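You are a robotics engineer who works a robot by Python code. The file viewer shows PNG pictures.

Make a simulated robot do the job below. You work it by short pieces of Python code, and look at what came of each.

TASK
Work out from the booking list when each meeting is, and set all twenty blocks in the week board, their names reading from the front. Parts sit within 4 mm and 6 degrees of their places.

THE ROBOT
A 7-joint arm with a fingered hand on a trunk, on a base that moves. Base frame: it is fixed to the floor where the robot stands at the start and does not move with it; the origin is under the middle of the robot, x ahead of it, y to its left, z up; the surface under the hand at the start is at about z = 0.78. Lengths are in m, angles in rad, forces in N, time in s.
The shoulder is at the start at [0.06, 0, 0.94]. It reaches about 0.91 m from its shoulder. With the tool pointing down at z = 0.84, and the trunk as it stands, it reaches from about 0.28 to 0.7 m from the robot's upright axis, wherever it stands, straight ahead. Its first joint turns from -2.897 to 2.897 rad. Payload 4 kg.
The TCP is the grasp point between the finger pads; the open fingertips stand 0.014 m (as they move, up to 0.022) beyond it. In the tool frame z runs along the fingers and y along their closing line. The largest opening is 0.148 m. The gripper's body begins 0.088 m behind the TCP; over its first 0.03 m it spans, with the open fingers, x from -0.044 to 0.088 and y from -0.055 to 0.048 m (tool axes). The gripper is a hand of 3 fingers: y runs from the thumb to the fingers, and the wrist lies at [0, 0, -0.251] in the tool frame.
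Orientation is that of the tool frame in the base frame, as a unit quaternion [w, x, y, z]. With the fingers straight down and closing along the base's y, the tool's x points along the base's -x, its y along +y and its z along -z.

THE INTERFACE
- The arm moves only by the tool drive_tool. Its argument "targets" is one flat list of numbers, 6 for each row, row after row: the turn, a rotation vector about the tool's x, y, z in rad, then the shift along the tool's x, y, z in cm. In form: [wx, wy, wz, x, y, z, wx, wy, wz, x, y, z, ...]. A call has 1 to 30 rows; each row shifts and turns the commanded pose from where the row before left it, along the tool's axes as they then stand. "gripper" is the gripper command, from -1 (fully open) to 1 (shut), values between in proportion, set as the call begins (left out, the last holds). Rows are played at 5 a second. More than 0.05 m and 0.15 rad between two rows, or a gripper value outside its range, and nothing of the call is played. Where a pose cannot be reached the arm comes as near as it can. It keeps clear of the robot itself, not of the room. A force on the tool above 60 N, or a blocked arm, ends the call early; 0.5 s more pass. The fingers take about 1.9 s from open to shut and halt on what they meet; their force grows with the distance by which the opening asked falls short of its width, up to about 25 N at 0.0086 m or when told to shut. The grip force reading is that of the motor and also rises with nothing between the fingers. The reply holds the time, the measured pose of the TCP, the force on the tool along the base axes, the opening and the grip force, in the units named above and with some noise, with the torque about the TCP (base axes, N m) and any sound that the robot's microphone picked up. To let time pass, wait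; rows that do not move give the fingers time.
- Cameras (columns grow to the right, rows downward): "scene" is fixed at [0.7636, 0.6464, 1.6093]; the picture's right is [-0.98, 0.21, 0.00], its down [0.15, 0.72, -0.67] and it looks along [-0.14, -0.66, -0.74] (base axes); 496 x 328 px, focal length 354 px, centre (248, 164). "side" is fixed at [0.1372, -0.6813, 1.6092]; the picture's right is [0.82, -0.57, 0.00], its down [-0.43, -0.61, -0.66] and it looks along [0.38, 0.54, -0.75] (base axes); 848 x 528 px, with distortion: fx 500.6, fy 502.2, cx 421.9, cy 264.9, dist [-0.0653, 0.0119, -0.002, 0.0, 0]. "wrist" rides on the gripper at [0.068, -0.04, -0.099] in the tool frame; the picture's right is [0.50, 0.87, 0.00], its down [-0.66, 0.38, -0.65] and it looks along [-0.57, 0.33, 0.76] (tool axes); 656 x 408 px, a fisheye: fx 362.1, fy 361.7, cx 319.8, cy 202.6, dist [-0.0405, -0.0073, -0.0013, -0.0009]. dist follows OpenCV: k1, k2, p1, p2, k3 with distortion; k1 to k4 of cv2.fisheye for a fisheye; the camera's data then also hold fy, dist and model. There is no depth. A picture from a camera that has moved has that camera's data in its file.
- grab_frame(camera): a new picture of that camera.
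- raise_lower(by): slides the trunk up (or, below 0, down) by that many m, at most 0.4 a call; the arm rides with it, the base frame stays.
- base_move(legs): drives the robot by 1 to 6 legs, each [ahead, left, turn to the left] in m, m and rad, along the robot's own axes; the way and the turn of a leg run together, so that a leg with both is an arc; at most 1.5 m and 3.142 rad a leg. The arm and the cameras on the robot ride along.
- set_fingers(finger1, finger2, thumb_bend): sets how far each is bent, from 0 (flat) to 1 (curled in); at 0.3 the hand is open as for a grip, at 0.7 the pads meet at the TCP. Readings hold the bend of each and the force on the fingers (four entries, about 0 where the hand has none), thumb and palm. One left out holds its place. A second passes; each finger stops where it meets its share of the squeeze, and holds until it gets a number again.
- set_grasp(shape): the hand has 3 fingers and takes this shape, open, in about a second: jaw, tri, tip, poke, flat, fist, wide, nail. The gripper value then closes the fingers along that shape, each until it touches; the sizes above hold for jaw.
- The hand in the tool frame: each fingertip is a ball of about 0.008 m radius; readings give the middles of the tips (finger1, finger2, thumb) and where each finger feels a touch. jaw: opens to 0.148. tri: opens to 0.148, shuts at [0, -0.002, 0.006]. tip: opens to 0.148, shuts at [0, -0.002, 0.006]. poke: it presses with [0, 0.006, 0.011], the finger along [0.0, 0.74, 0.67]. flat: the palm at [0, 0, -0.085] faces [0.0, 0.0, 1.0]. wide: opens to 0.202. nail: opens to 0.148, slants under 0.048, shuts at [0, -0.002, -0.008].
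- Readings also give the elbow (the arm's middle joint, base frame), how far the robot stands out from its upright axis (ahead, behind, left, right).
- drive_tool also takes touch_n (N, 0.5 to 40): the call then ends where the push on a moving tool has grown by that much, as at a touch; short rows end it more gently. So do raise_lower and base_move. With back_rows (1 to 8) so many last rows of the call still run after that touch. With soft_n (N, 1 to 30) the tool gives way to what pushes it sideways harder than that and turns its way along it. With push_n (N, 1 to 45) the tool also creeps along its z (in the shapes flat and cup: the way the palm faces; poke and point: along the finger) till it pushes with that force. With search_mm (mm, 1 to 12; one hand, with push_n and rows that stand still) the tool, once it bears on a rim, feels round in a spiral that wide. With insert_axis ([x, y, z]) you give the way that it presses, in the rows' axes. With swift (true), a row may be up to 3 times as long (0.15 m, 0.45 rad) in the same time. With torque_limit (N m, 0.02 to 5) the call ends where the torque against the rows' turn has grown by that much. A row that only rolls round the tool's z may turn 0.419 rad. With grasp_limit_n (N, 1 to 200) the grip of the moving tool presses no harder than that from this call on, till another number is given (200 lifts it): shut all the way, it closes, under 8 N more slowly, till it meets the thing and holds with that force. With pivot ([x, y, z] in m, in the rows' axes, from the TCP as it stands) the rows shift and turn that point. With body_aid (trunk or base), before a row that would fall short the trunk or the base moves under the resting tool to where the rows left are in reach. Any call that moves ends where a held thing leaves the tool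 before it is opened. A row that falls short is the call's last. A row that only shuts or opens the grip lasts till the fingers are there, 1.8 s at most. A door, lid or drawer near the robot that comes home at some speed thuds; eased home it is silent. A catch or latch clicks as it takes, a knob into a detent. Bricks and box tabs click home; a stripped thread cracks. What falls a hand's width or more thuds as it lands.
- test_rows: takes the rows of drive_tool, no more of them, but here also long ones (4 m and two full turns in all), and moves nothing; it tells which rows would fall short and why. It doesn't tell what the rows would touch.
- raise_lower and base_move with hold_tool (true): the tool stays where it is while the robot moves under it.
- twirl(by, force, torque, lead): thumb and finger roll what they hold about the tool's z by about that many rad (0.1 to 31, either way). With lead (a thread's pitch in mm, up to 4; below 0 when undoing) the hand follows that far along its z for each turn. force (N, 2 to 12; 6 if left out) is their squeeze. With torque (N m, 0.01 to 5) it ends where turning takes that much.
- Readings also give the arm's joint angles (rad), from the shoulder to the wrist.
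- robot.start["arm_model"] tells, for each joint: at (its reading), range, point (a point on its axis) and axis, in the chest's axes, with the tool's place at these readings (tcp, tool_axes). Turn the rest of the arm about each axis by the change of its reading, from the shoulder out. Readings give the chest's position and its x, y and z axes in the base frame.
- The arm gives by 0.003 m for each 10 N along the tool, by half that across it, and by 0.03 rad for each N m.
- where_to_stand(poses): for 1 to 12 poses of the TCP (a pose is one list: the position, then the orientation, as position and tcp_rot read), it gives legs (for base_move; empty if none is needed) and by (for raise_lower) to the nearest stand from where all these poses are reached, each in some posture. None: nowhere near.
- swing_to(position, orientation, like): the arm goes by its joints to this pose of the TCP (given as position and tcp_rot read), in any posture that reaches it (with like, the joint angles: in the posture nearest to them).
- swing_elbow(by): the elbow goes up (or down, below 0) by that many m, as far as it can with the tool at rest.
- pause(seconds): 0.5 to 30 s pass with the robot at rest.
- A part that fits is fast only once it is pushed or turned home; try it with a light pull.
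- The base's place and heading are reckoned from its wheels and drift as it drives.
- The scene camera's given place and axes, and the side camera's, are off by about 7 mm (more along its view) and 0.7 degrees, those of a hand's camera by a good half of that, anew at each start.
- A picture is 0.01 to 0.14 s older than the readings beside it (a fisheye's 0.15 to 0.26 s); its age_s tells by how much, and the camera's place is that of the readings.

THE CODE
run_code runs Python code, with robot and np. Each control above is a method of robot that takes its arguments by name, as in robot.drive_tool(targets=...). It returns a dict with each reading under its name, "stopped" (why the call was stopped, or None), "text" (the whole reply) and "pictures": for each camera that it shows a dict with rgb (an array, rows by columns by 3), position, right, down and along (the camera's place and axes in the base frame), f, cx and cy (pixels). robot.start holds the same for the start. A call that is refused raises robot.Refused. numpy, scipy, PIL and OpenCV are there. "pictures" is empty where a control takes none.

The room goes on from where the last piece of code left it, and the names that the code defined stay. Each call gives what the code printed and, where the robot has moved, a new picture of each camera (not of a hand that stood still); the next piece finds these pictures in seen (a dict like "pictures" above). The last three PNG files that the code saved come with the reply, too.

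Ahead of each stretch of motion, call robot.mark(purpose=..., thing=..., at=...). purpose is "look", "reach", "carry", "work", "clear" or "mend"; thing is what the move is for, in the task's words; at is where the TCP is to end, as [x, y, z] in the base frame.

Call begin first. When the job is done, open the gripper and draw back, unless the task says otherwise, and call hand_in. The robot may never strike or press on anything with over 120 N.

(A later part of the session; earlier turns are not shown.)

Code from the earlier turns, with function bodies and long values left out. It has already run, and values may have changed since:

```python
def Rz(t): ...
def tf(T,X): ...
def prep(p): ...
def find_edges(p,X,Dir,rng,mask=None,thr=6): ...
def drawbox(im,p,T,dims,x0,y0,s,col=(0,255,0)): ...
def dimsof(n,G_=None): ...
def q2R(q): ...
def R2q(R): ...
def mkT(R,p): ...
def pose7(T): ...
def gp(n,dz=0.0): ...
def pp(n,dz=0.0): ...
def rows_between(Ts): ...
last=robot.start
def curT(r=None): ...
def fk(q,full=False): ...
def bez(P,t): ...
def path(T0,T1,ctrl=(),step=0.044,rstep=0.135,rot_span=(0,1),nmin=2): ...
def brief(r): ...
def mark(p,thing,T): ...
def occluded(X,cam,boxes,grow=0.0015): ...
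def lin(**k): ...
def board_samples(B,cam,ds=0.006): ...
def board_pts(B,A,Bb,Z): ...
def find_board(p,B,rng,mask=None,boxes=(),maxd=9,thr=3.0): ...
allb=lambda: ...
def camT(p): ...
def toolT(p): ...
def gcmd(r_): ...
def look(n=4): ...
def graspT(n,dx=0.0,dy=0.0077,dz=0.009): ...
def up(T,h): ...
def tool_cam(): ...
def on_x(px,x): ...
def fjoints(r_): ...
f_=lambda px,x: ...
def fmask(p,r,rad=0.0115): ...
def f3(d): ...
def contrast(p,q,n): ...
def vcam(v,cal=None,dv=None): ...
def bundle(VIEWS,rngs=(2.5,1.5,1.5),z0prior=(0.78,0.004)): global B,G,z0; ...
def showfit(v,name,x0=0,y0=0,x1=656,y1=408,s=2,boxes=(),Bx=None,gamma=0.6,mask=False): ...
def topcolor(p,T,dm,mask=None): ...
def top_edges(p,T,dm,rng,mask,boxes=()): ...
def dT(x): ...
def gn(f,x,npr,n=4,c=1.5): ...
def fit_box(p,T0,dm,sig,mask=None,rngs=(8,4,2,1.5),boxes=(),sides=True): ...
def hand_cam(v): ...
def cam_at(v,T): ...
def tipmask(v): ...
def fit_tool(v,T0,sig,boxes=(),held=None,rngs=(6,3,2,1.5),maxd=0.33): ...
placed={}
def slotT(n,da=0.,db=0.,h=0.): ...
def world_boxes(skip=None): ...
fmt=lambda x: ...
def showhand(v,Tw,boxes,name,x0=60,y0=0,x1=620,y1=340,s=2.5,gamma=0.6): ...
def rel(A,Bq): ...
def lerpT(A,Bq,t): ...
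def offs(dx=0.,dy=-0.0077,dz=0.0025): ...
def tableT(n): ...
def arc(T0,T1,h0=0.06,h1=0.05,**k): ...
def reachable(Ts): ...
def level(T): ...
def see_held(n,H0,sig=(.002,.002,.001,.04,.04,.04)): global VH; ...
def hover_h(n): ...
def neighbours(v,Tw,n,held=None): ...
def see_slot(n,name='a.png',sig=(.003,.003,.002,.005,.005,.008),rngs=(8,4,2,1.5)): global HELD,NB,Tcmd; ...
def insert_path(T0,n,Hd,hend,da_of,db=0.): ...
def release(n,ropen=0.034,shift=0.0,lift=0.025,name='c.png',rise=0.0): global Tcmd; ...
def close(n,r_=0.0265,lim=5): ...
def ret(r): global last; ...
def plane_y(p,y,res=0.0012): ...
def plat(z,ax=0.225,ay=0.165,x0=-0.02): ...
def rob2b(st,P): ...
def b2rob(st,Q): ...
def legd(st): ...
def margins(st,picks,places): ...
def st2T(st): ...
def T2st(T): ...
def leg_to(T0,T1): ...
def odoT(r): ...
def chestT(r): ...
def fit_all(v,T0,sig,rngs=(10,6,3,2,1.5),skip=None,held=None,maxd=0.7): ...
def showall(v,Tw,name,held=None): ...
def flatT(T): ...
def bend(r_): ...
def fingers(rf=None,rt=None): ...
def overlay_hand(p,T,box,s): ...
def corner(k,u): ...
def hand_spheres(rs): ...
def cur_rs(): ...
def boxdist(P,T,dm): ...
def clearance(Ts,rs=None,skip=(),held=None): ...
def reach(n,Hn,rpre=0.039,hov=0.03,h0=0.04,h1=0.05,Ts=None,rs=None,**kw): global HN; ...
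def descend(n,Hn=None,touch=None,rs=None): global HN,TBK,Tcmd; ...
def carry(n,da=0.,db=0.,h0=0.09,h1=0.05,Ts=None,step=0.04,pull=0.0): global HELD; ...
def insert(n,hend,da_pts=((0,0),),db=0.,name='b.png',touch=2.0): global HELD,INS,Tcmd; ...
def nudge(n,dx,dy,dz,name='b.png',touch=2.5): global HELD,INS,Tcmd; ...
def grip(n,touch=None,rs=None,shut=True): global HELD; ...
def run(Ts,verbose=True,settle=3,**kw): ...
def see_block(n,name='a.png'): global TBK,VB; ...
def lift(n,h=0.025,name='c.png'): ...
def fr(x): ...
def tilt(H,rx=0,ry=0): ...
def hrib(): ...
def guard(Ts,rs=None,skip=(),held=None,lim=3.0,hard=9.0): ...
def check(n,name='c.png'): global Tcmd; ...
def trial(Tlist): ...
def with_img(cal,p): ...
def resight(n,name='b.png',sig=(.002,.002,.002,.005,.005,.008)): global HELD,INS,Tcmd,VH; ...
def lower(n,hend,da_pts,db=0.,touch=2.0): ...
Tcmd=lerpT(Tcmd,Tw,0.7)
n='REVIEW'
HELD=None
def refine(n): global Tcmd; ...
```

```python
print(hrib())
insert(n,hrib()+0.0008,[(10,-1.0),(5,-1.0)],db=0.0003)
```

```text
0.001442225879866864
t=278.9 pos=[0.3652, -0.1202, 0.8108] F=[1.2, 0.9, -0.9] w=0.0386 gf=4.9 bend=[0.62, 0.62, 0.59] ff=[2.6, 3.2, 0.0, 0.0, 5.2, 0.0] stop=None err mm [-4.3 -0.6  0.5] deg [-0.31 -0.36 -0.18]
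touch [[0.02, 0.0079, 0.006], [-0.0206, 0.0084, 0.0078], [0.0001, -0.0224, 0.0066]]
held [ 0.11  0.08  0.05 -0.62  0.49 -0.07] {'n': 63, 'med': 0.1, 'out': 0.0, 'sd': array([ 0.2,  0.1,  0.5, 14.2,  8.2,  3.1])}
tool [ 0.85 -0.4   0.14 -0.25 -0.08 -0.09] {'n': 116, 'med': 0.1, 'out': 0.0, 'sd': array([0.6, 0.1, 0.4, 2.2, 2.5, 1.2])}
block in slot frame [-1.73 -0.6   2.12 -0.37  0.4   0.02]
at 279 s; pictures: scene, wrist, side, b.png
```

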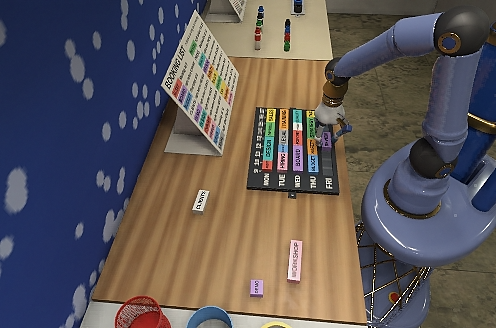

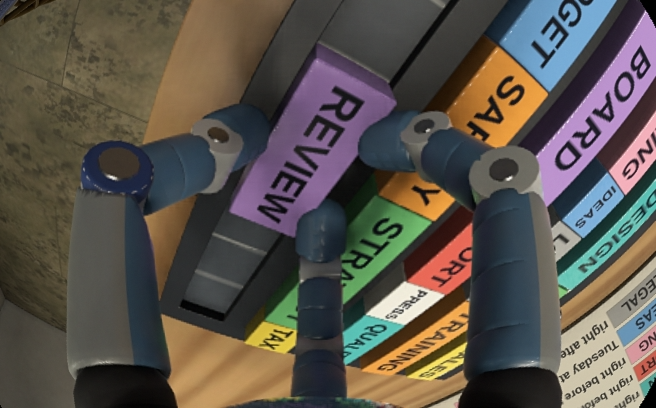

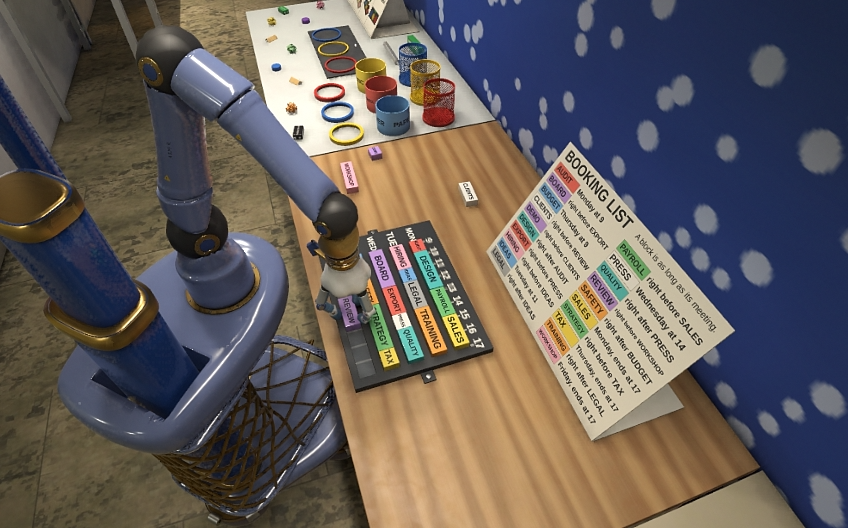

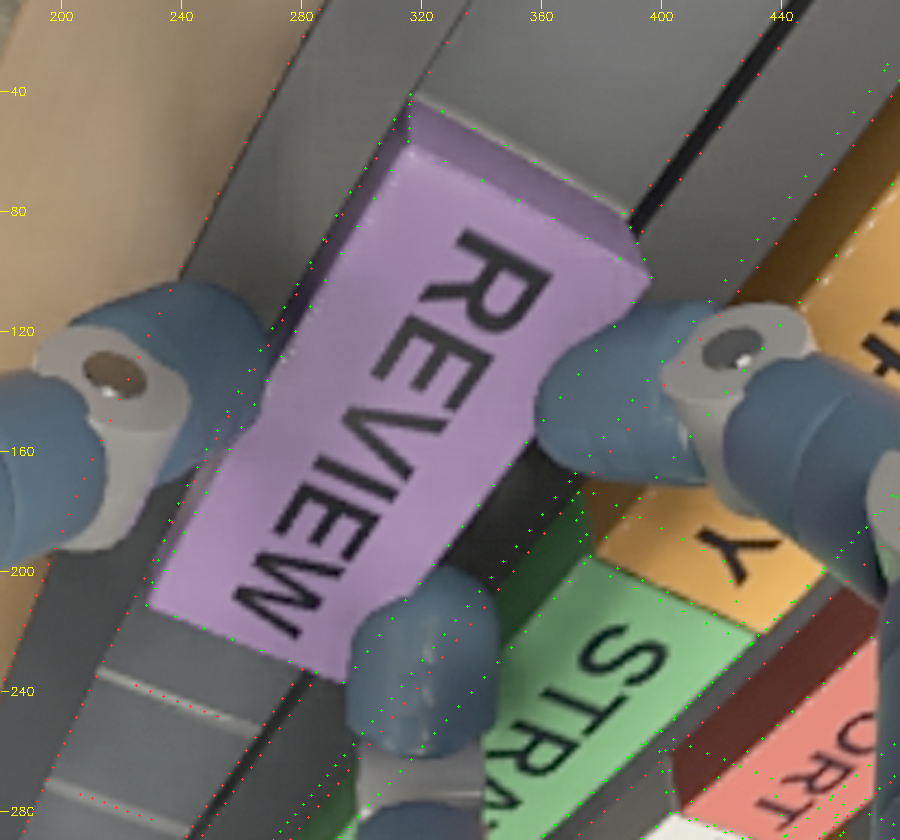

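```python
TXY=Tcmd[:2,3].copy()
release(n,0.032,shift=0.0005,rise=0.001)
assert abs(rel(slotT(n),placed[n])[0])<2.8
n='WORKSHOP'; HELD=None
reach(n,offs(dz=0.002),rpre=0.038,h0=0.03,h1=0.035)
print(last['joint angles'])
```

```text
t=280.6 pos=[0.3653, -0.1213, 0.8365] F=[-0.4, 0.4, -0.2] w=0.0490 gf=0.0 bend=[0.57, 0.57, 0.57] ff=[0.0, 0.1, 0.0, 0.1, 0.1, 0.0] stop=None err mm [-3.6 -2.8  0.4] deg [-0.16 -0.14 -0.27]
tool [-0.73  0.09 -0.33 -0.05 -0.02  0.05] {'n': 114, 'med': 0.12, 'out': 0.0, 'sd': array([0.7, 0.1, 0.5, 2.6, 2.9, 1.3])}
PLACED REVIEW [-0.67 -0.32  0.88 -0.49  0.02  0.26] {'n': 82, 'med': 0.09, 'out': 0.0, 'sd': array([ 0.2,  0.2,  0.6, 18.8, 10.1,  3.5])}
  if flat [-0.4  -0.15  0.18  0.01 -0.04  0.29] 0.19 0.0
at grasp [-0.2847  0.0934  0.8005] {'WORKSHOP': 2.9, 'wall': 424.9}
clearance {'STRATEGY': 19.0, 'SAFETY': 19.1, 'WORKSHOP': 19.6, 'REVIEW': 20.6, 'BUDGET': 28.9, 'board': 29.8, 'wall': 424.9}
t=283.9 pos=[0.5858, 0.2586, 0.8288] F=[0.3, 0.5, 0.0] w=0.0599 gf=0.0 bend=[0.54, 0.54, 0.54] ff=[0.0, 0.0, 0.0, 0.1, 0.0, 0.0] stop=None err mm [-0.6 -5.  -1.7] deg [-0.32  0.06 -0.17]
seen WORKSHOP [-0.53 -0.87  2.98 -0.08 -0.01  0.04] {'n': 137, 'med': 0.1, 'out': 0.0, 'sd': array([0.1, 0.1, 0.3, 4.5, 3.9, 1.7])}
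[-0.079, 0.356, -0.367, 1.873, 0.15, 0.944, 0.548]
at 284 s; pictures: scene, wrist, side, c.png, a.png
```

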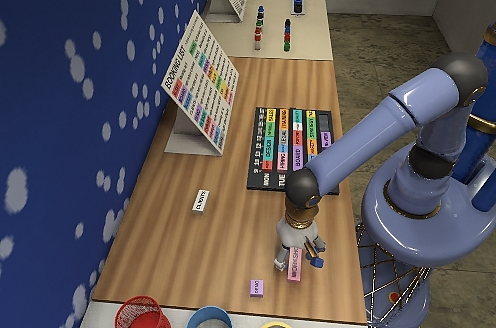

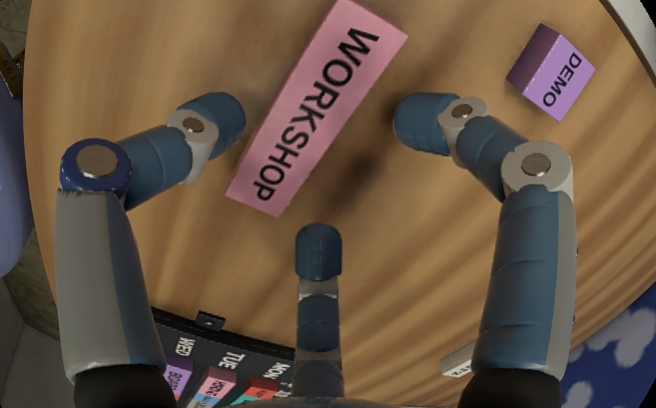

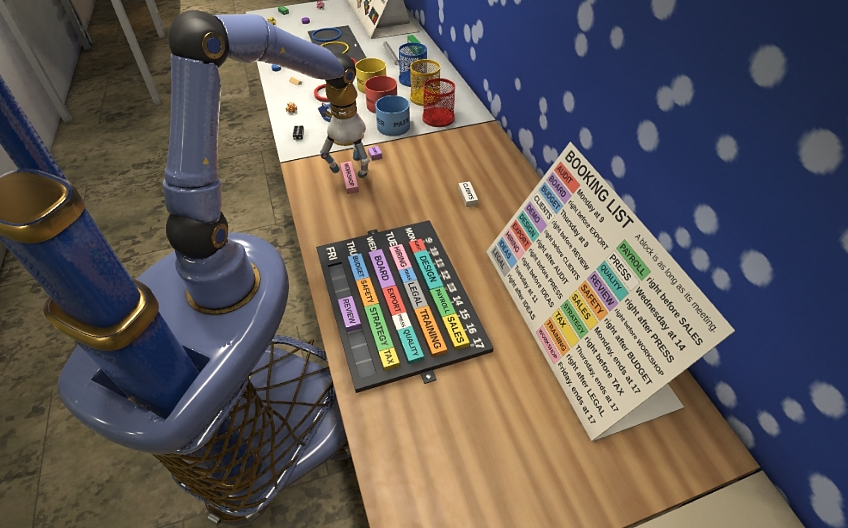

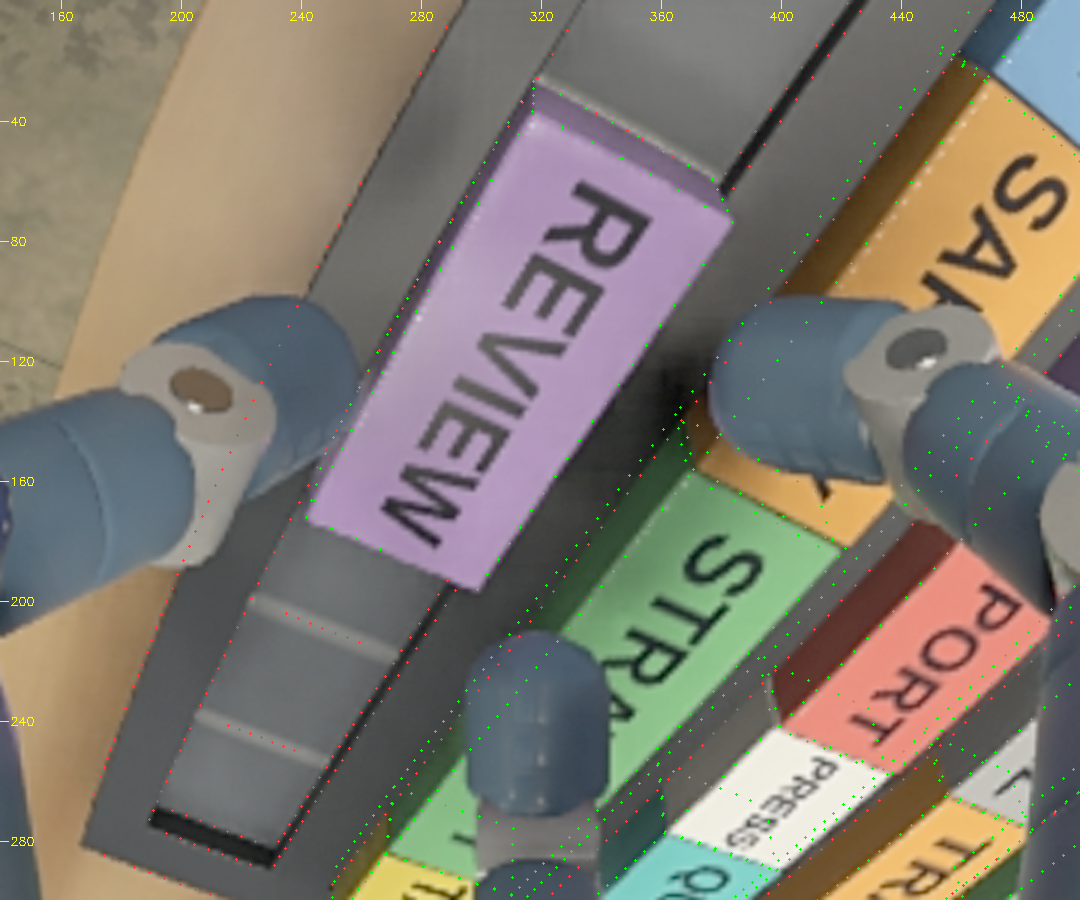

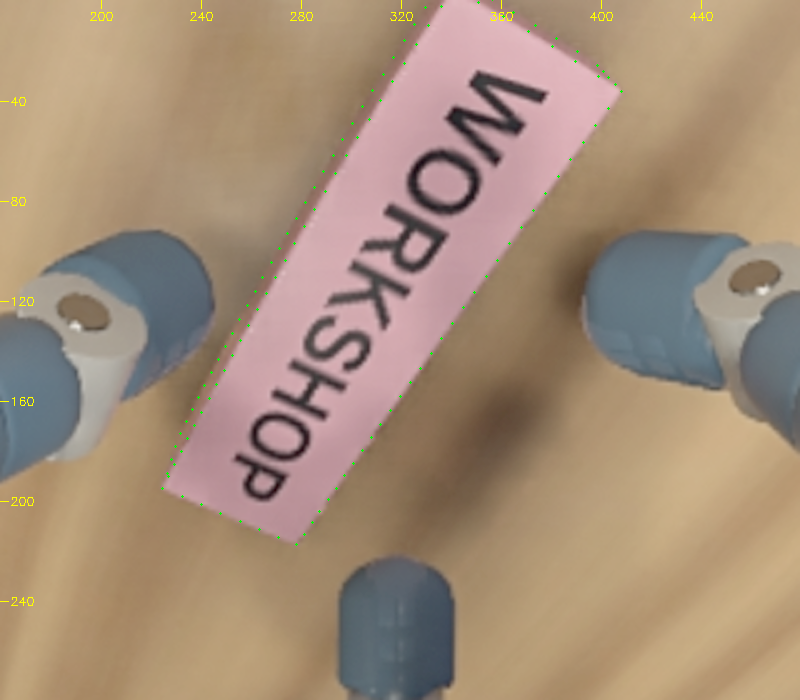

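```python
HN=offs(dy=-0.008,dz=0.0014)
grip(n)
carry(n,da=0.002,pull=0.0,h0=0.08,h1=0.05)
refine(n)
```

```text
clearance {'wall': 424.1}
t=285.4 pos=[0.5845, 0.2603, 0.7998] F=[0.3, 0.7, -0.1] w=0.0599 gf=0.0 bend=[0.54, 0.54, 0.54] ff=[0.0, 0.0, 0.0, 0.0, 0.0, 0.0] stop=None err mm [-2.2 -3.2 -0.1] deg [-0.32  0.06 -0.21]
before closing [-0.35  0.02  0.02  0.    0.06  0.04] {'n': 138, 'med': 0.1, 'out': 0.0, 'sd': array([0.1, 0.1, 0.2, 4.7, 3.5, 1.5])}
t=286.9 pos=[0.5846, 0.2603, 0.7998] F=[-0.5, -0.2, 0.3] w=0.0414 gf=5.2 bend=[0.61, 0.61, 0.58] ff=[2.0, 2.4, 0.1, 0.0, 4.4, 0.1] stop=None err mm [-2.1 -3.2 -0.1] deg [-0.32  0.06 -0.21]
tips [[0.0207, 0.0121, 0.0046], [-0.0205, 0.0131, 0.0046], [0.0003, -0.0291, 0.0057]] touch [[0.0211, 0.007, 0.0051], [-0.0211, 0.0063, 0.0051], [0.0002, -0.023, 0.0068]]
held [-2.29 -0.73  0.86  0.27 -0.83  0.07] {'n': 114, 'med': 0.21, 'out': 0.03, 'sd': array([0.1, 0.1, 0.3, 7.9, 5.4, 1.8])} z 0.0005
clearance {'REVIEW': 6.6, 'TAX': 13.0, 'STRATEGY': 13.1, 'board': 17.2, 'SAFETY': 28.6, 'wall': 425.3}
t=291.3 pos=[0.3371, -0.2124, 0.8307] F=[-0.6, -0.3, 0.5] w=0.0402 gf=4.8 bend=[0.62, 0.62, 0.58] ff=[2.5, 2.8, 0.0, 0.0, 5.2, 0.0] stop=None err mm [-6.8 -2.  -0.7] deg [-0.09 -0.07 -0.46]
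tips [[0.02, 0.0126, 0.0045], [-0.0205, 0.0131, 0.0046], [0.0003, -0.0291, 0.0057]] touch [[0.0213, 0.0073, 0.0034], [-0.021, 0.0072, 0.0055], [0.0012, -0.023, 0.0054]] [0.838, 0.316, -0.97, 2.066, 0.33, 0.916, -1.15] [0.1284, 0.0961, 0.9365]
held [-0.24  0.03  0.07  0.37  0.55 -0.76] {'n': 123, 'med': 0.15, 'out': 0.03, 'sd': array([0.1, 0.1, 0.3, 6.3, 4.6, 1.7])} z 0.0005
tool [-1.69 -2.89  0.65 -0.02 -0.09  0.3 ] {'n': 31, 'med': 0.07, 'out': 0.0, 'sd': array([1.5, 0.3, 1.2, 5.5, 7.2, 5.5])}
block in slot frame [ 3.4  -2.85 24.41  0.66 -0.38 -0.99]
  neighbour REVIEW [-0.21 -0.27  0.18  0.01 -0.04  0.27] was [-0.4  -0.15] n 14 sd [0.1 0.3]
[ 0.35 -0.12  0.19  0.11 -0.08  0.21] {'n': 299, 'med': 0.19, 'out': 0.0, 'sd': array([0.5, 0.2, 0.3, 2.4, 2.6, 2.6])}
[ 3.02 -2.96 24.23  0.55 -0.46 -1.2 ]
at 291 s; pictures: scene, wrist, side, a.png
```

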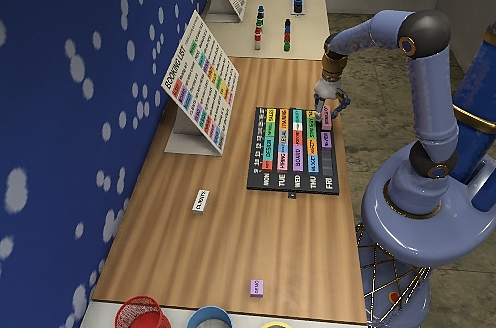

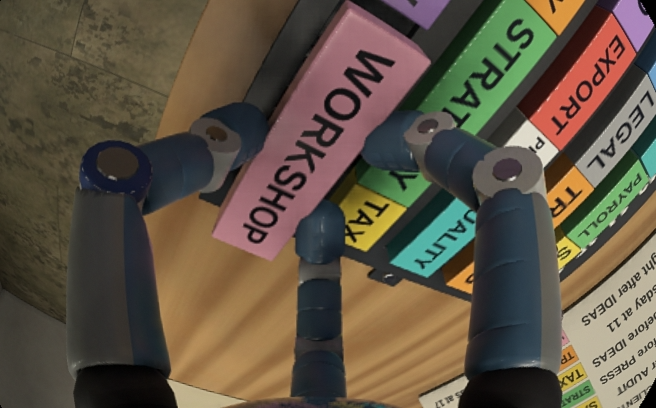

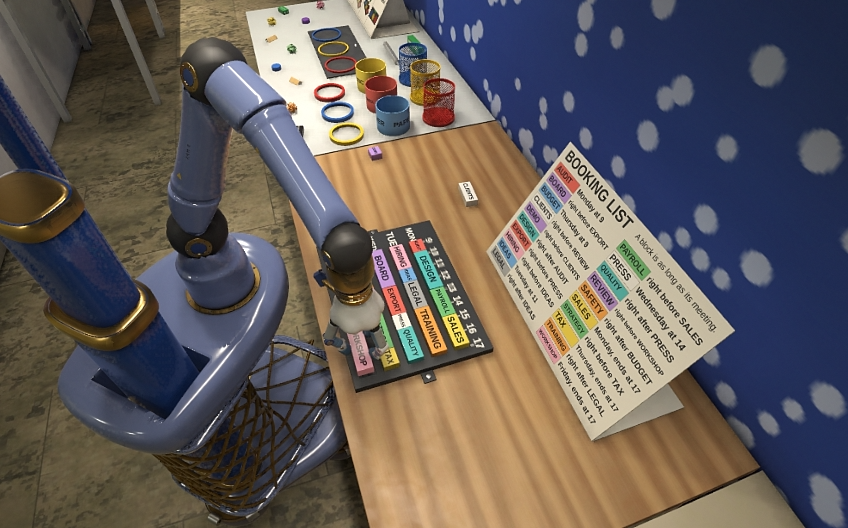

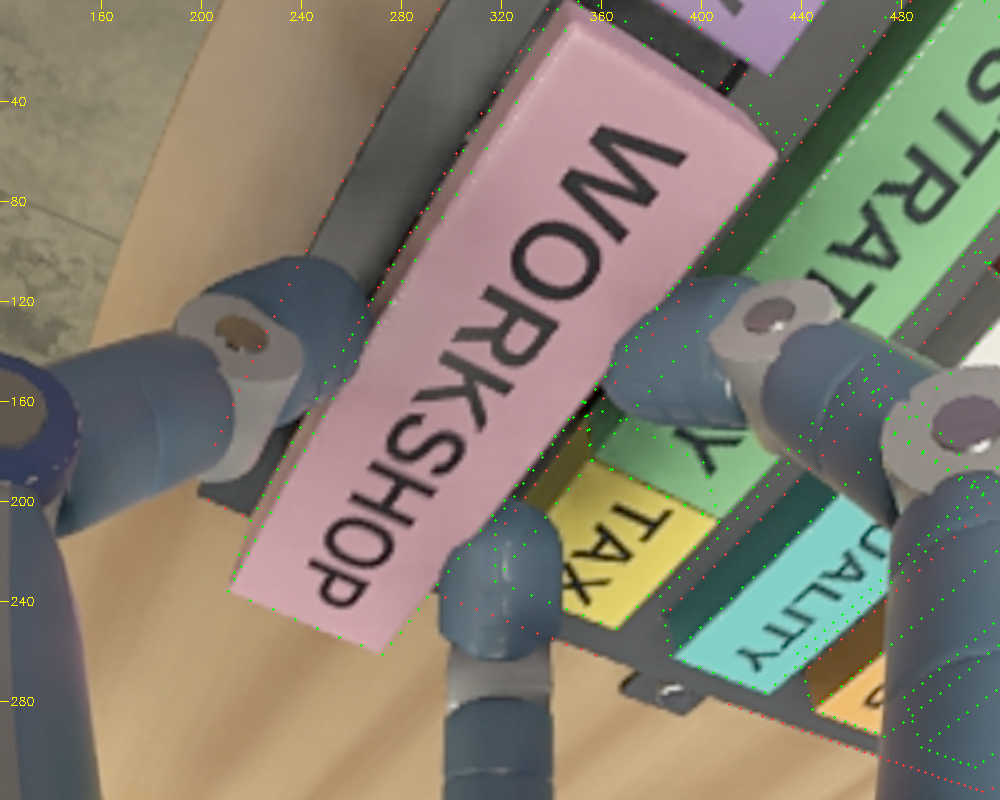

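```python
lower(n,0.0115,[(22,2.2),(16,1.5),(11.5,0.3)],db=0.0012)
```

```text
t=293.1 pos=[0.3405, -0.2104, 0.8206] F=[-0.5, -1.2, -0.2] w=0.0396 gf=4.7 bend=[0.61, 0.62, 0.58] ff=[2.7, 2.9, 0.0, 0.0, 5.6, 0.0] stop=None err mm [-2.7 -1.9  2.8] deg [-0.06 -0.1   0.16]
held [ 1.28 -0.37 -0.66 -0.53  0.22  1.44] {'n': 98, 'med': 0.1, 'out': 0.0, 'sd': array([ 0.1,  0.1,  0.3, 11.7,  5. ,  1.7])}
tool [ 1.1   1.52 -1.38 -0.15 -0.02 -0.  ] {'n': 267, 'med': 0.17, 'out': 0.01, 'sd': array([0.6, 0.2, 0.3, 2.1, 2.7, 2.9])}
block in slot frame [ 0.47 -0.05 12.18 -0.38  0.2   1.44]
at 293 s; pictures: scene, wrist, side, b.png
```

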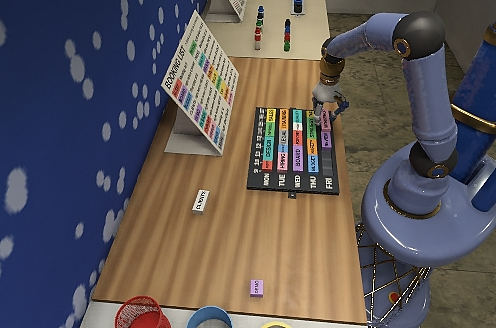

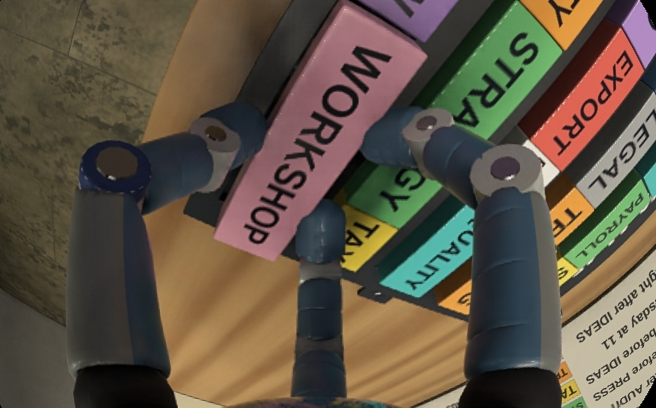

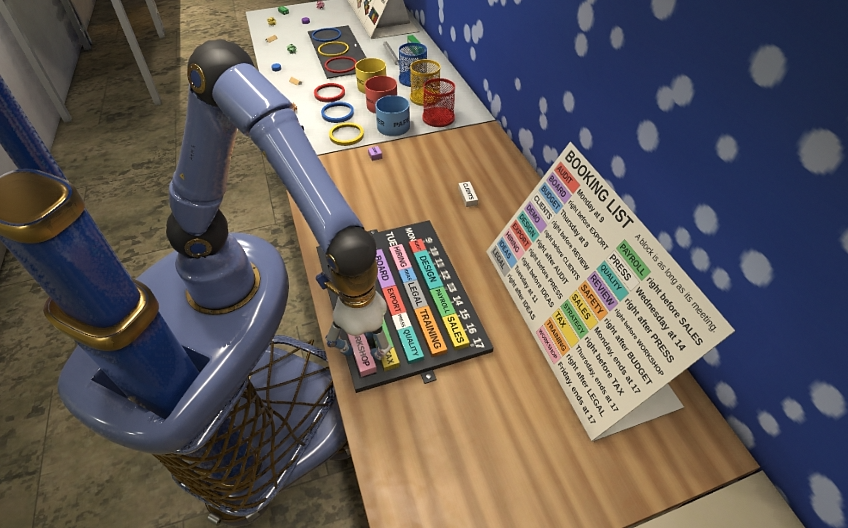

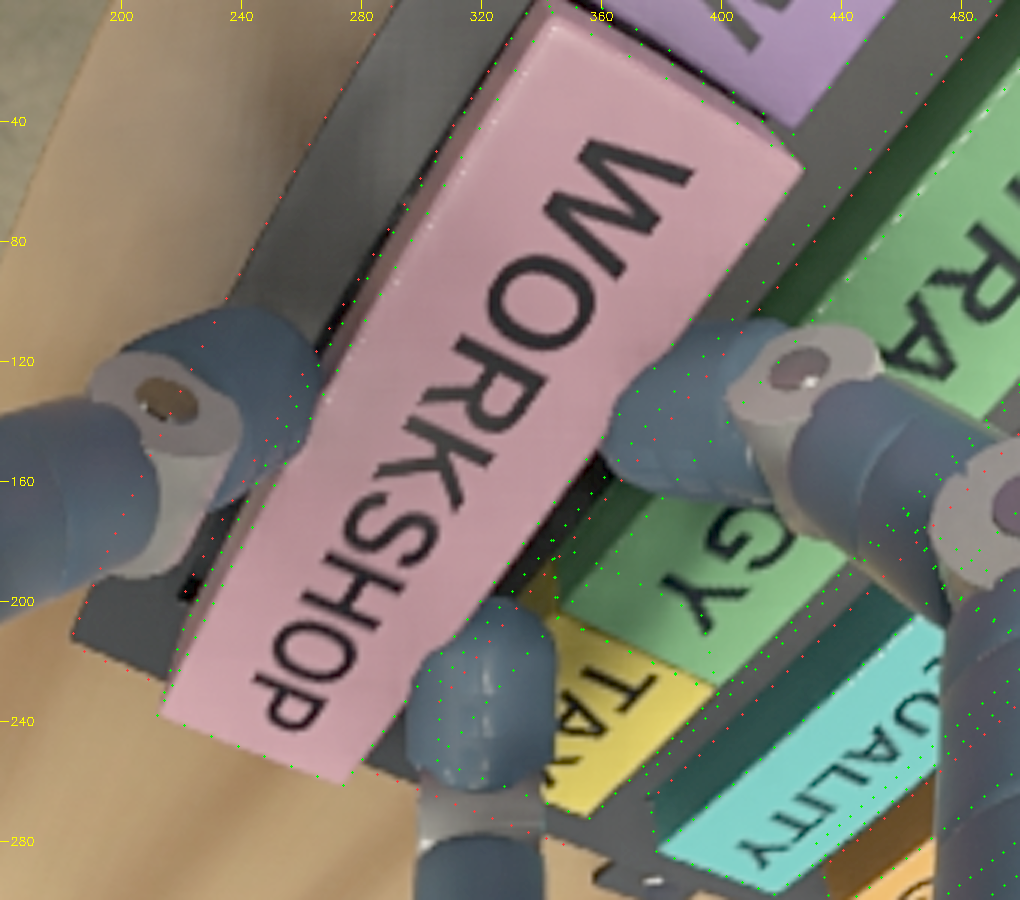

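```python
HELD=HELD@mkT(Rz(np.radians(-0.2)),[0,0,0])
print(hrib())
insert(n,hrib()+0.0006,[(10,-0.3),(5,-0.2)],db=0.0001)
```

```text
0.0019573634922418035
t=295.1 pos=[0.342, -0.2086, 0.8095] F=[-0.7, -0.2, 0.3] w=0.0400 gf=5.2 bend=[0.62, 0.62, 0.58] ff=[2.7, 2.7, 0.0, 0.0, 5.5, 0.0] stop=None err mm [-3.  -1.2 -0.1] deg [0.34 0.09 0.41]
touch [[0.021, 0.0075, 0.0048], [-0.0216, 0.0077, 0.0056], [0.0005, -0.0233, 0.0061]]
held [ 0.43  0.02 -0.02  0.17 -0.04 -0.68] {'n': 101, 'med': 0.07, 'out': 0.0, 'sd': array([ 0.1,  0.1,  0.3, 13.2,  5.5,  1.8])}
tool [ 0.15 -0.05  0.84  0.13  0.01 -0.49] {'n': 25, 'med': 0.07, 'out': 0.0, 'sd': array([1.2, 0.2, 0.9, 3.8, 4.6, 3.5])}
block in slot frame [ 0.16 -0.14  1.72  0.04 -0.02 -0.19]
at 295 s; pictures: scene, wrist, side, b.png
```

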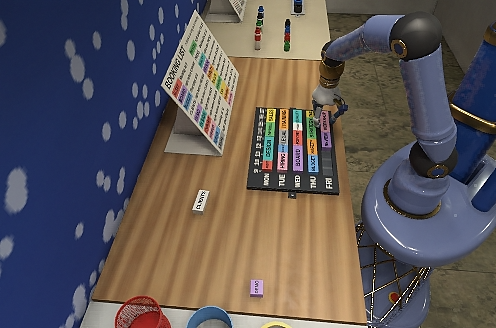

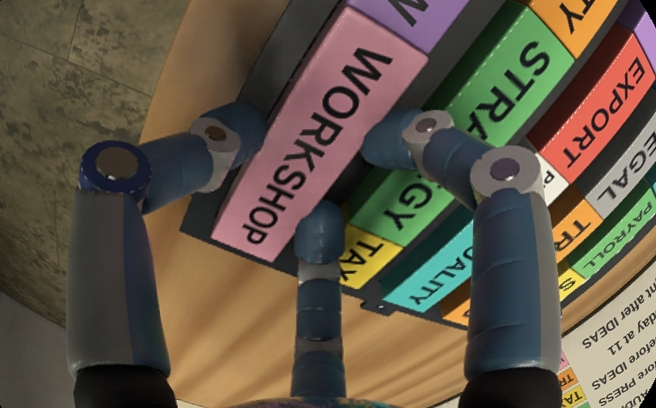

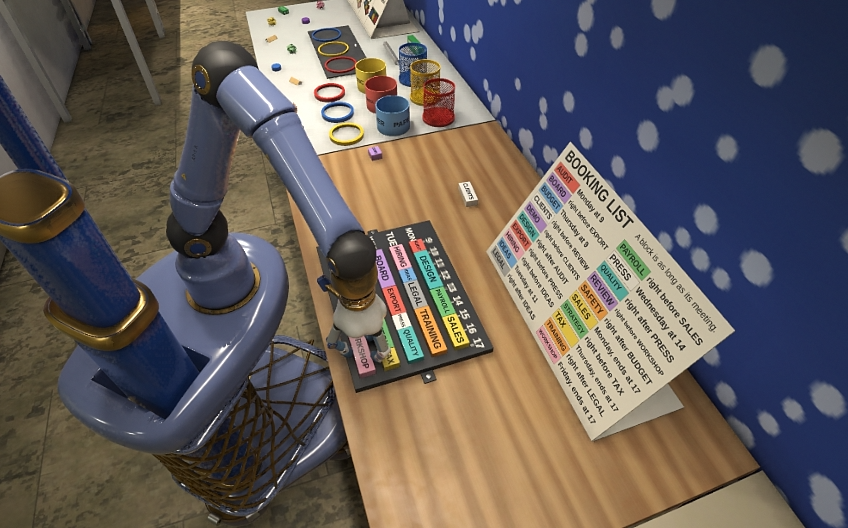

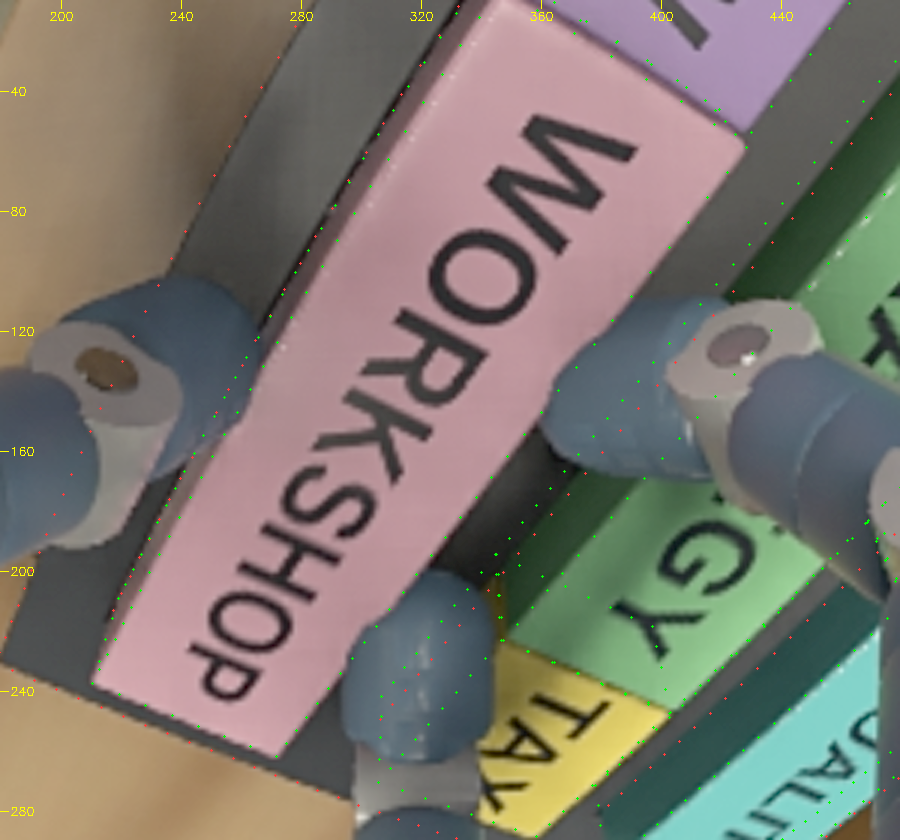

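```python
TXY=Tcmd[:2,3].copy()
release(n,0.032,shift=0.0005,rise=0.001)
assert abs(rel(slotT(n),placed[n])[0])<2.8
n='CLIENTS'; HELD=None
reach(n,offs(dz=0.002),rpre=0.038,h0=0.03,h1=0.035)
print(last['joint angles'])
```

```text
t=296.8 pos=[0.3408, -0.2105, 0.8343] F=[-0.1, -0.6, 0.6] w=0.0468 gf=0.0 bend=[0.57, 0.57, 0.58] ff=[0.0, 0.1, 0.0, 0.1, 0.1, 0.0] stop=None err mm [-3.8 -3.4 -0.4] deg [ 0.3  -0.03 -0.08]
tool [-0.56  0.78 -0.68  0.06 -0.01 -0.15] {'n': 41, 'med': 0.09, 'out': 0.0, 'sd': array([1. , 0.2, 0.8, 3.5, 4.5, 3.7])}
PLACED WORKSHOP [-0.06 -0.56 -0.15  0.25 -0.21 -0.04] {'n': 109, 'med': 0.06, 'out': 0.0, 'sd': array([ 0.1,  0.1,  0.5, 18.9,  8.3,  2.3])}
  if flat [-0.07 -0.58  0.01 -0.   -0.02  0.01] 0.07 0.0
  neighbour REVIEW [-0.4  -0.71  0.16  0.01 -0.04  0.19] was [-0.4  -0.15] n 6 sd [1.  0.3]
at grasp [-0.1245 -0.1726  0.8005] {'CLIENTS': 2.9, 'wall': 157.2}
clearance {'STRATEGY': 17.2, 'TAX': 17.2, 'CLIENTS': 19.6, 'WORKSHOP': 19.8, 'REVIEW': 28.3, 'board': 28.6, 'QUALITY': 29.8, 'wall': 157.2}
t=300.6 pos=[0.7917, 0.0298, 0.8331] F=[-0.2, 0.5, -0.8] w=0.0588 gf=0.0 bend=[0.54, 0.54, 0.54] ff=[0.0, 0.0, 0.0, 0.1, 0.1, 0.1] stop=None err mm [-4.1 -4.6  2.6] deg [-0.03 -0.16 -0.13]
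seen CLIENTS [-0.97 -0.57 -1.5  -0.06 -0.07 -0.05] {'n': 128, 'med': 0.09, 'out': 0.0, 'sd': array([0.1, 0.1, 0.3, 4.4, 4.1, 2.7])}
[0.45, 1.019, -0.682, 0.803, 0.572, 1.456, 0.01]
at 301 s; pictures: scene, wrist, side, c.png, a.png
```

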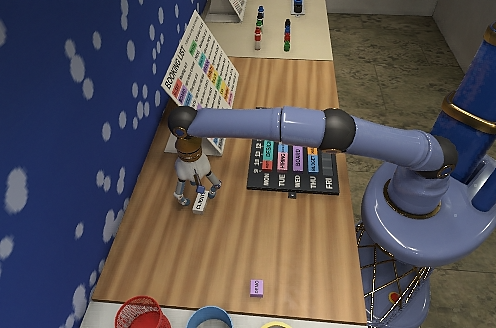

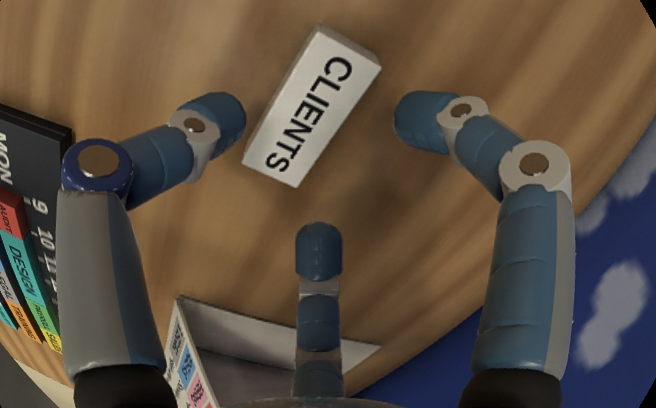

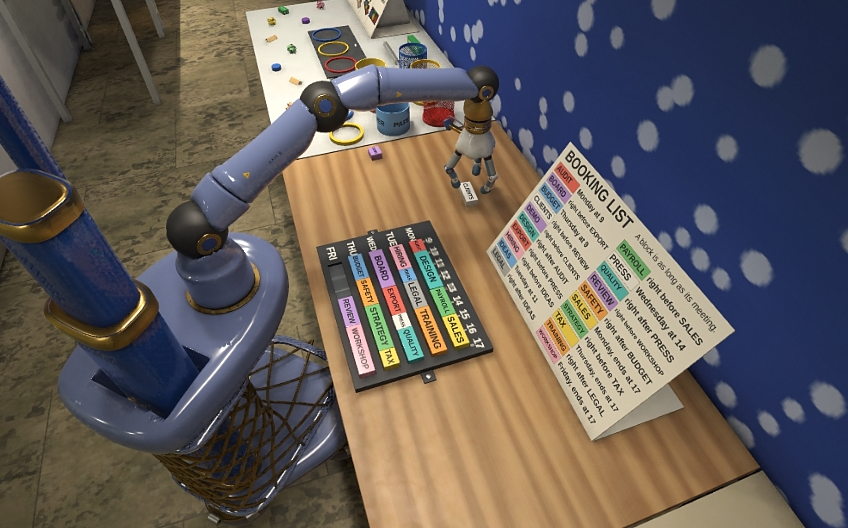

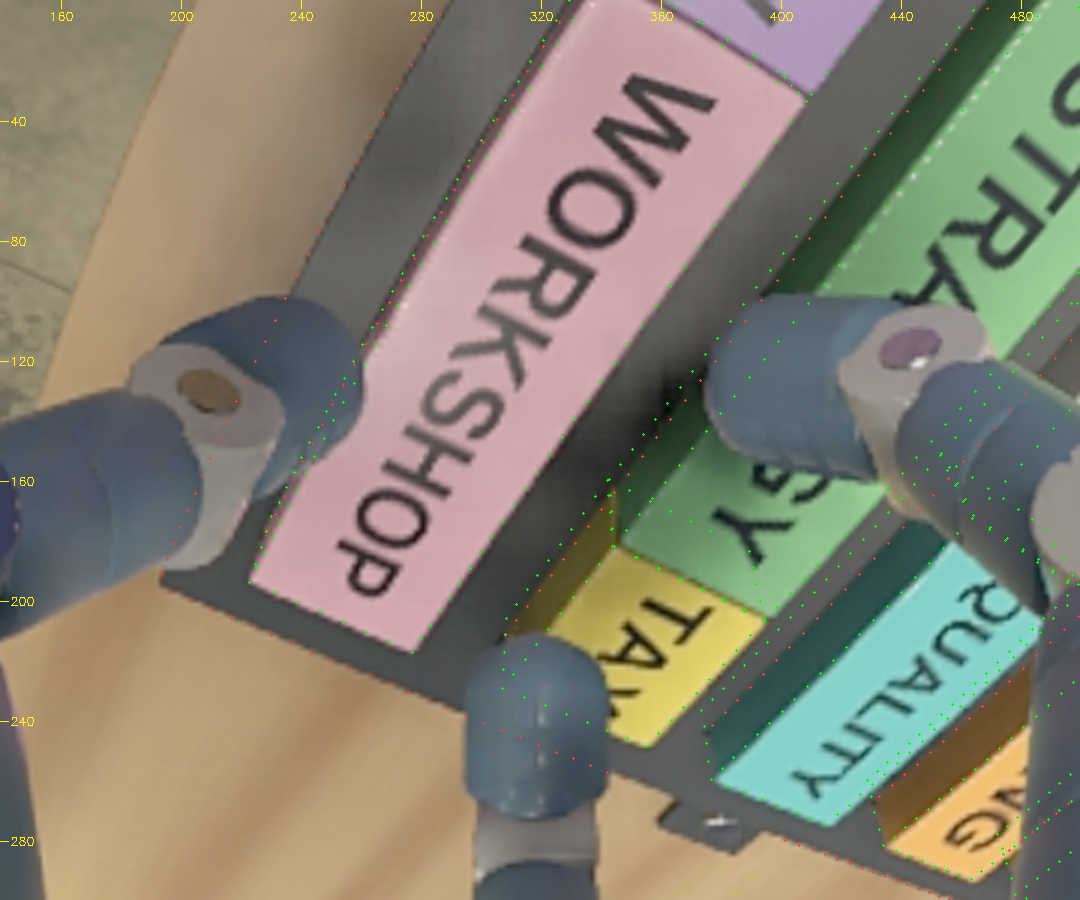

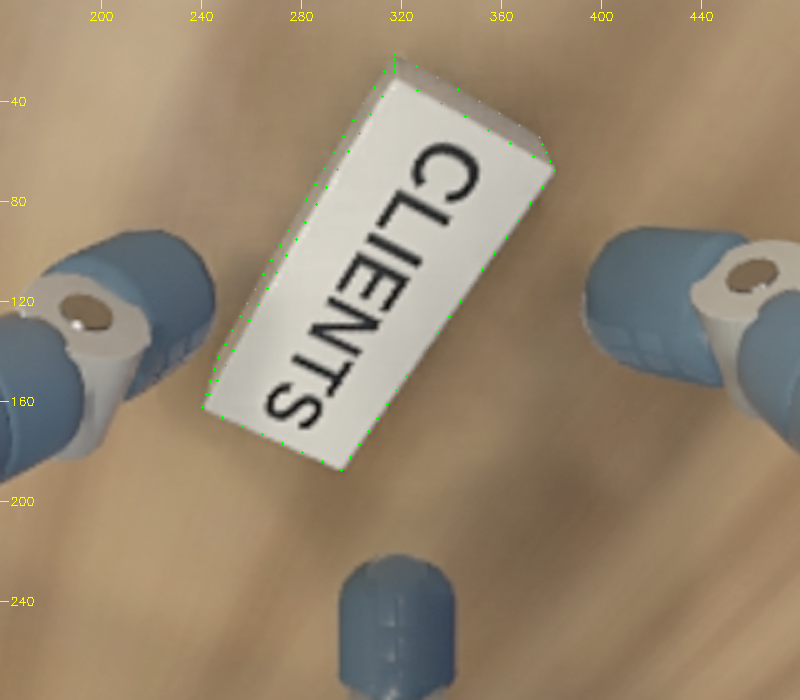

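```python
def grip2(n,dzaim,touch=None,rs=None,shut=True,**k):
    global HN,HELD
    HN=offs(dz=dzaim,**k); x=descend(n,touch=touch,rs=rs); z=dzaim-x[2]; print('block top at tool z',round(z,4))
    if z<0.0002 or z>0.0040:
        print('depth off, correcting'); run([Tcmd,up(Tcmd,0.002-z)]); z=0.002
    HN=offs(dz=z,**k); HELD=None
    if shut: close(n)
grip2(n,0.0038,dy=-0.008)
carry(n,da=-0.0015,pull=0.0,h0=0.075,h1=0.045)
refine(n)
```

```text
clearance {'wall': 156.7}
t=302.1 pos=[0.7951, 0.0295, 0.802] F=[-0.4, 0.4, 0.2] w=0.0588 gf=0.1 bend=[0.54, 0.54, 0.54] ff=[0.0, 0.0, 0.0, 0.1, 0.0, 0.0] stop=None err mm [-1.  -4.8 -0.3] deg [-0.03 -0.16 -0.08]
before closing [ 0.77 -1.58  0.6  -0.11 -0.2  -0.14] {'n': 133, 'med': 0.09, 'out': 0.0, 'sd': array([0.1, 0.1, 0.2, 4.5, 3.9, 2.3])}
block top at tool z 0.0032
t=303.3 pos=[0.7951, 0.0295, 0.8019] F=[-0.5, -0.4, 0.5] w=0.0427 gf=4.2 bend=[0.61, 0.61, 0.58] ff=[2.1, 2.0, 0.0, 0.0, 4.2, 0.0] stop=None err mm [-1.  -4.8 -0.4] deg [-0.03 -0.16 -0.08]
tips [[0.0218, 0.0138, 0.0041], [-0.022, 0.014, 0.0038], [-0.0006, -0.0283, 0.005]] touch [[0.0216, 0.0081, 0.0045], [-0.022, 0.0079, 0.005], [0.0006, -0.0228, 0.005]]
held [0.9  0.29 0.55 0.44 0.38 0.19] {'n': 88, 'med': 0.11, 'out': 0.0, 'sd': array([0.2, 0.1, 0.3, 8. , 6.2, 2.8])} z 0.0027
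clearance {'REVIEW': 6.5, 'BUDGET': 14.9, 'SAFETY': 15.1, 'board': 17.7, 'wall': 159.8}
t=306.8 pos=[0.3856, -0.0487, 0.8309] F=[0.3, 0.6, -0.6] w=0.0418 gf=5.0 bend=[0.61, 0.61, 0.58] ff=[2.9, 2.8, 0.0, 0.0, 5.7, 0.1] stop=None err mm [-5.4 -0.3 -2.6] deg [ 0.05 -0.25 -0.46]
tips [[0.0221, 0.0133, 0.0051], [-0.0221, 0.013, 0.0045], [-0.0004, -0.0298, 0.0047]] touch [[0.0223, 0.0068, 0.0052], [-0.0219, 0.0073, 0.0049], [0.0001, -0.0223, 0.0047]] [0.126, -0.171, -1.052, 2.4, -0.197, 0.838, -0.201] [0.1283, 0.0962, 0.9362]
held [-0.14 -0.73  0.32 -0.25 -1.2  -0.02] {'n': 96, 'med': 0.15, 'out': 0.0, 'sd': array([0.2, 0.1, 0.3, 7.9, 6.3, 2.8])} z 0.0023
tool [ 0.91 -1.82  2.3   0.07 -0.01  0.17] {'n': 59, 'med': 0.1, 'out': 0.0, 'sd': array([0.8, 0.1, 0.8, 3.1, 7.4, 1.6])}
block in slot frame [-2.58 -2.56 23.02  0.12 -0.83  0.01]
  neighbour REVIEW [-0.4  -0.12  0.32  0.03 -0.05  0.26] was [-0.4  -0.71] n 48 sd [1.  0.1]
[ 1.07  0.12  1.22 -0.01  0.16  0.11] {'n': 479, 'med': 0.14, 'out': 0.0, 'sd': array([0.4, 0.1, 0.3, 2.2, 2.4, 1.1])}
[-3.66 -2.44 21.8   0.13 -0.67 -0.11]
at 307 s; pictures: scene, wrist, side, a.png
```

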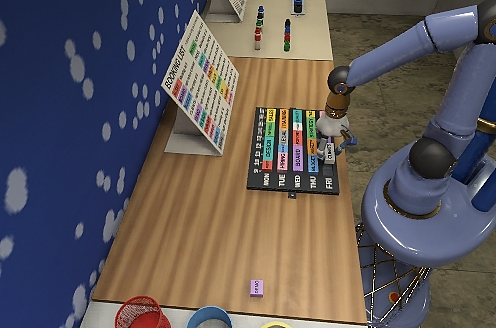

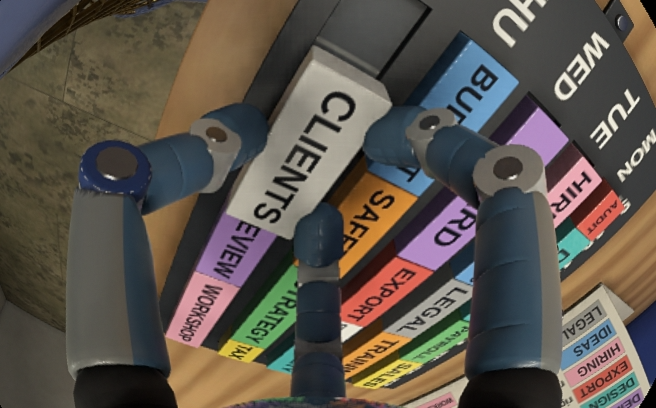

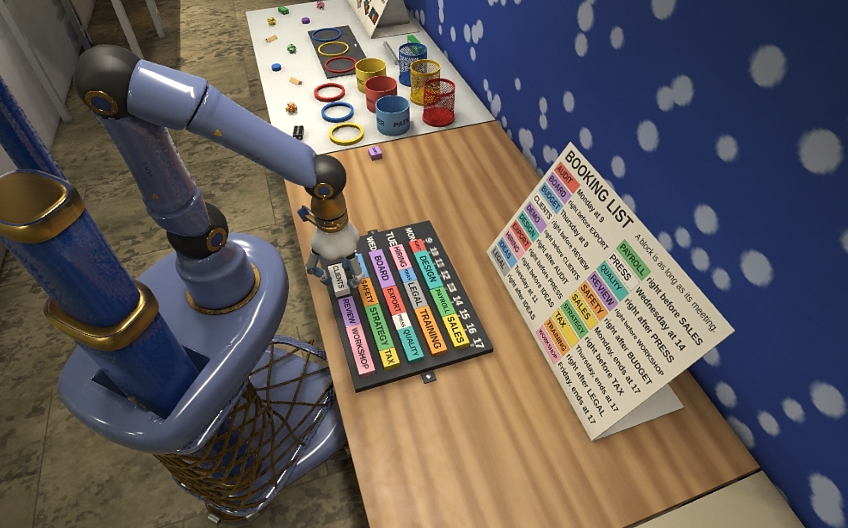

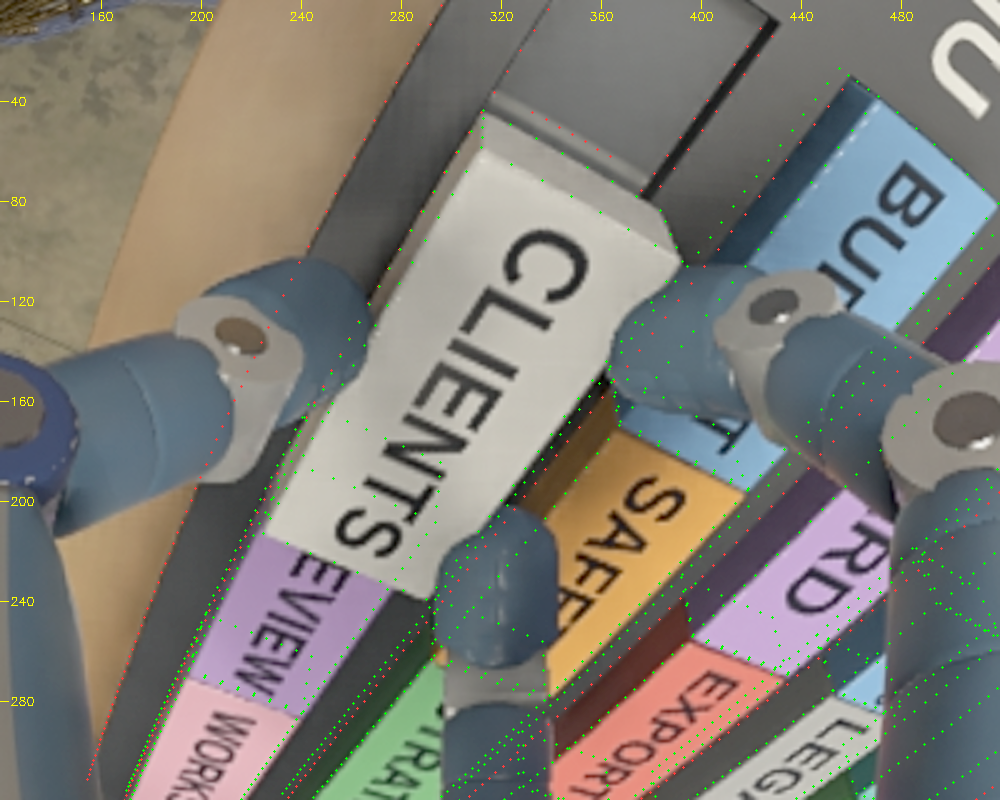

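```python
lower(n,0.0115,[(21,-3.0),(16,-2.3),(11.5,-0.9)],db=0.0013)
```

```text
t=308.4 pos=[0.3881, -0.0525, 0.8227] F=[0.0, 0.0, -0.8] w=0.0417 gf=5.1 bend=[0.61, 0.61, 0.58] ff=[2.8, 2.5, 0.0, 0.0, 5.3, 0.0] stop=None err mm [-2.1 -3.5  3. ] deg [-0.04 -0.06 -0.28]
held [ 0.03  0.08 -0.   -0.34  0.64  0.18] {'n': 67, 'med': 0.12, 'out': 0.01, 'sd': array([ 0.2,  0.1,  0.5, 12. ,  7.5,  3. ])}
tool [-0.5   1.89 -0.97 -0.07  0.01  0.1 ] {'n': 696, 'med': 0.14, 'out': 0.0, 'sd': array([0.3, 0.1, 0.3, 1.6, 1.6, 1. ])}
block in slot frame [-0.36  0.67 12.44 -0.27  0.65  0.09]
at 308 s; pictures: scene, wrist, side, b.png
```

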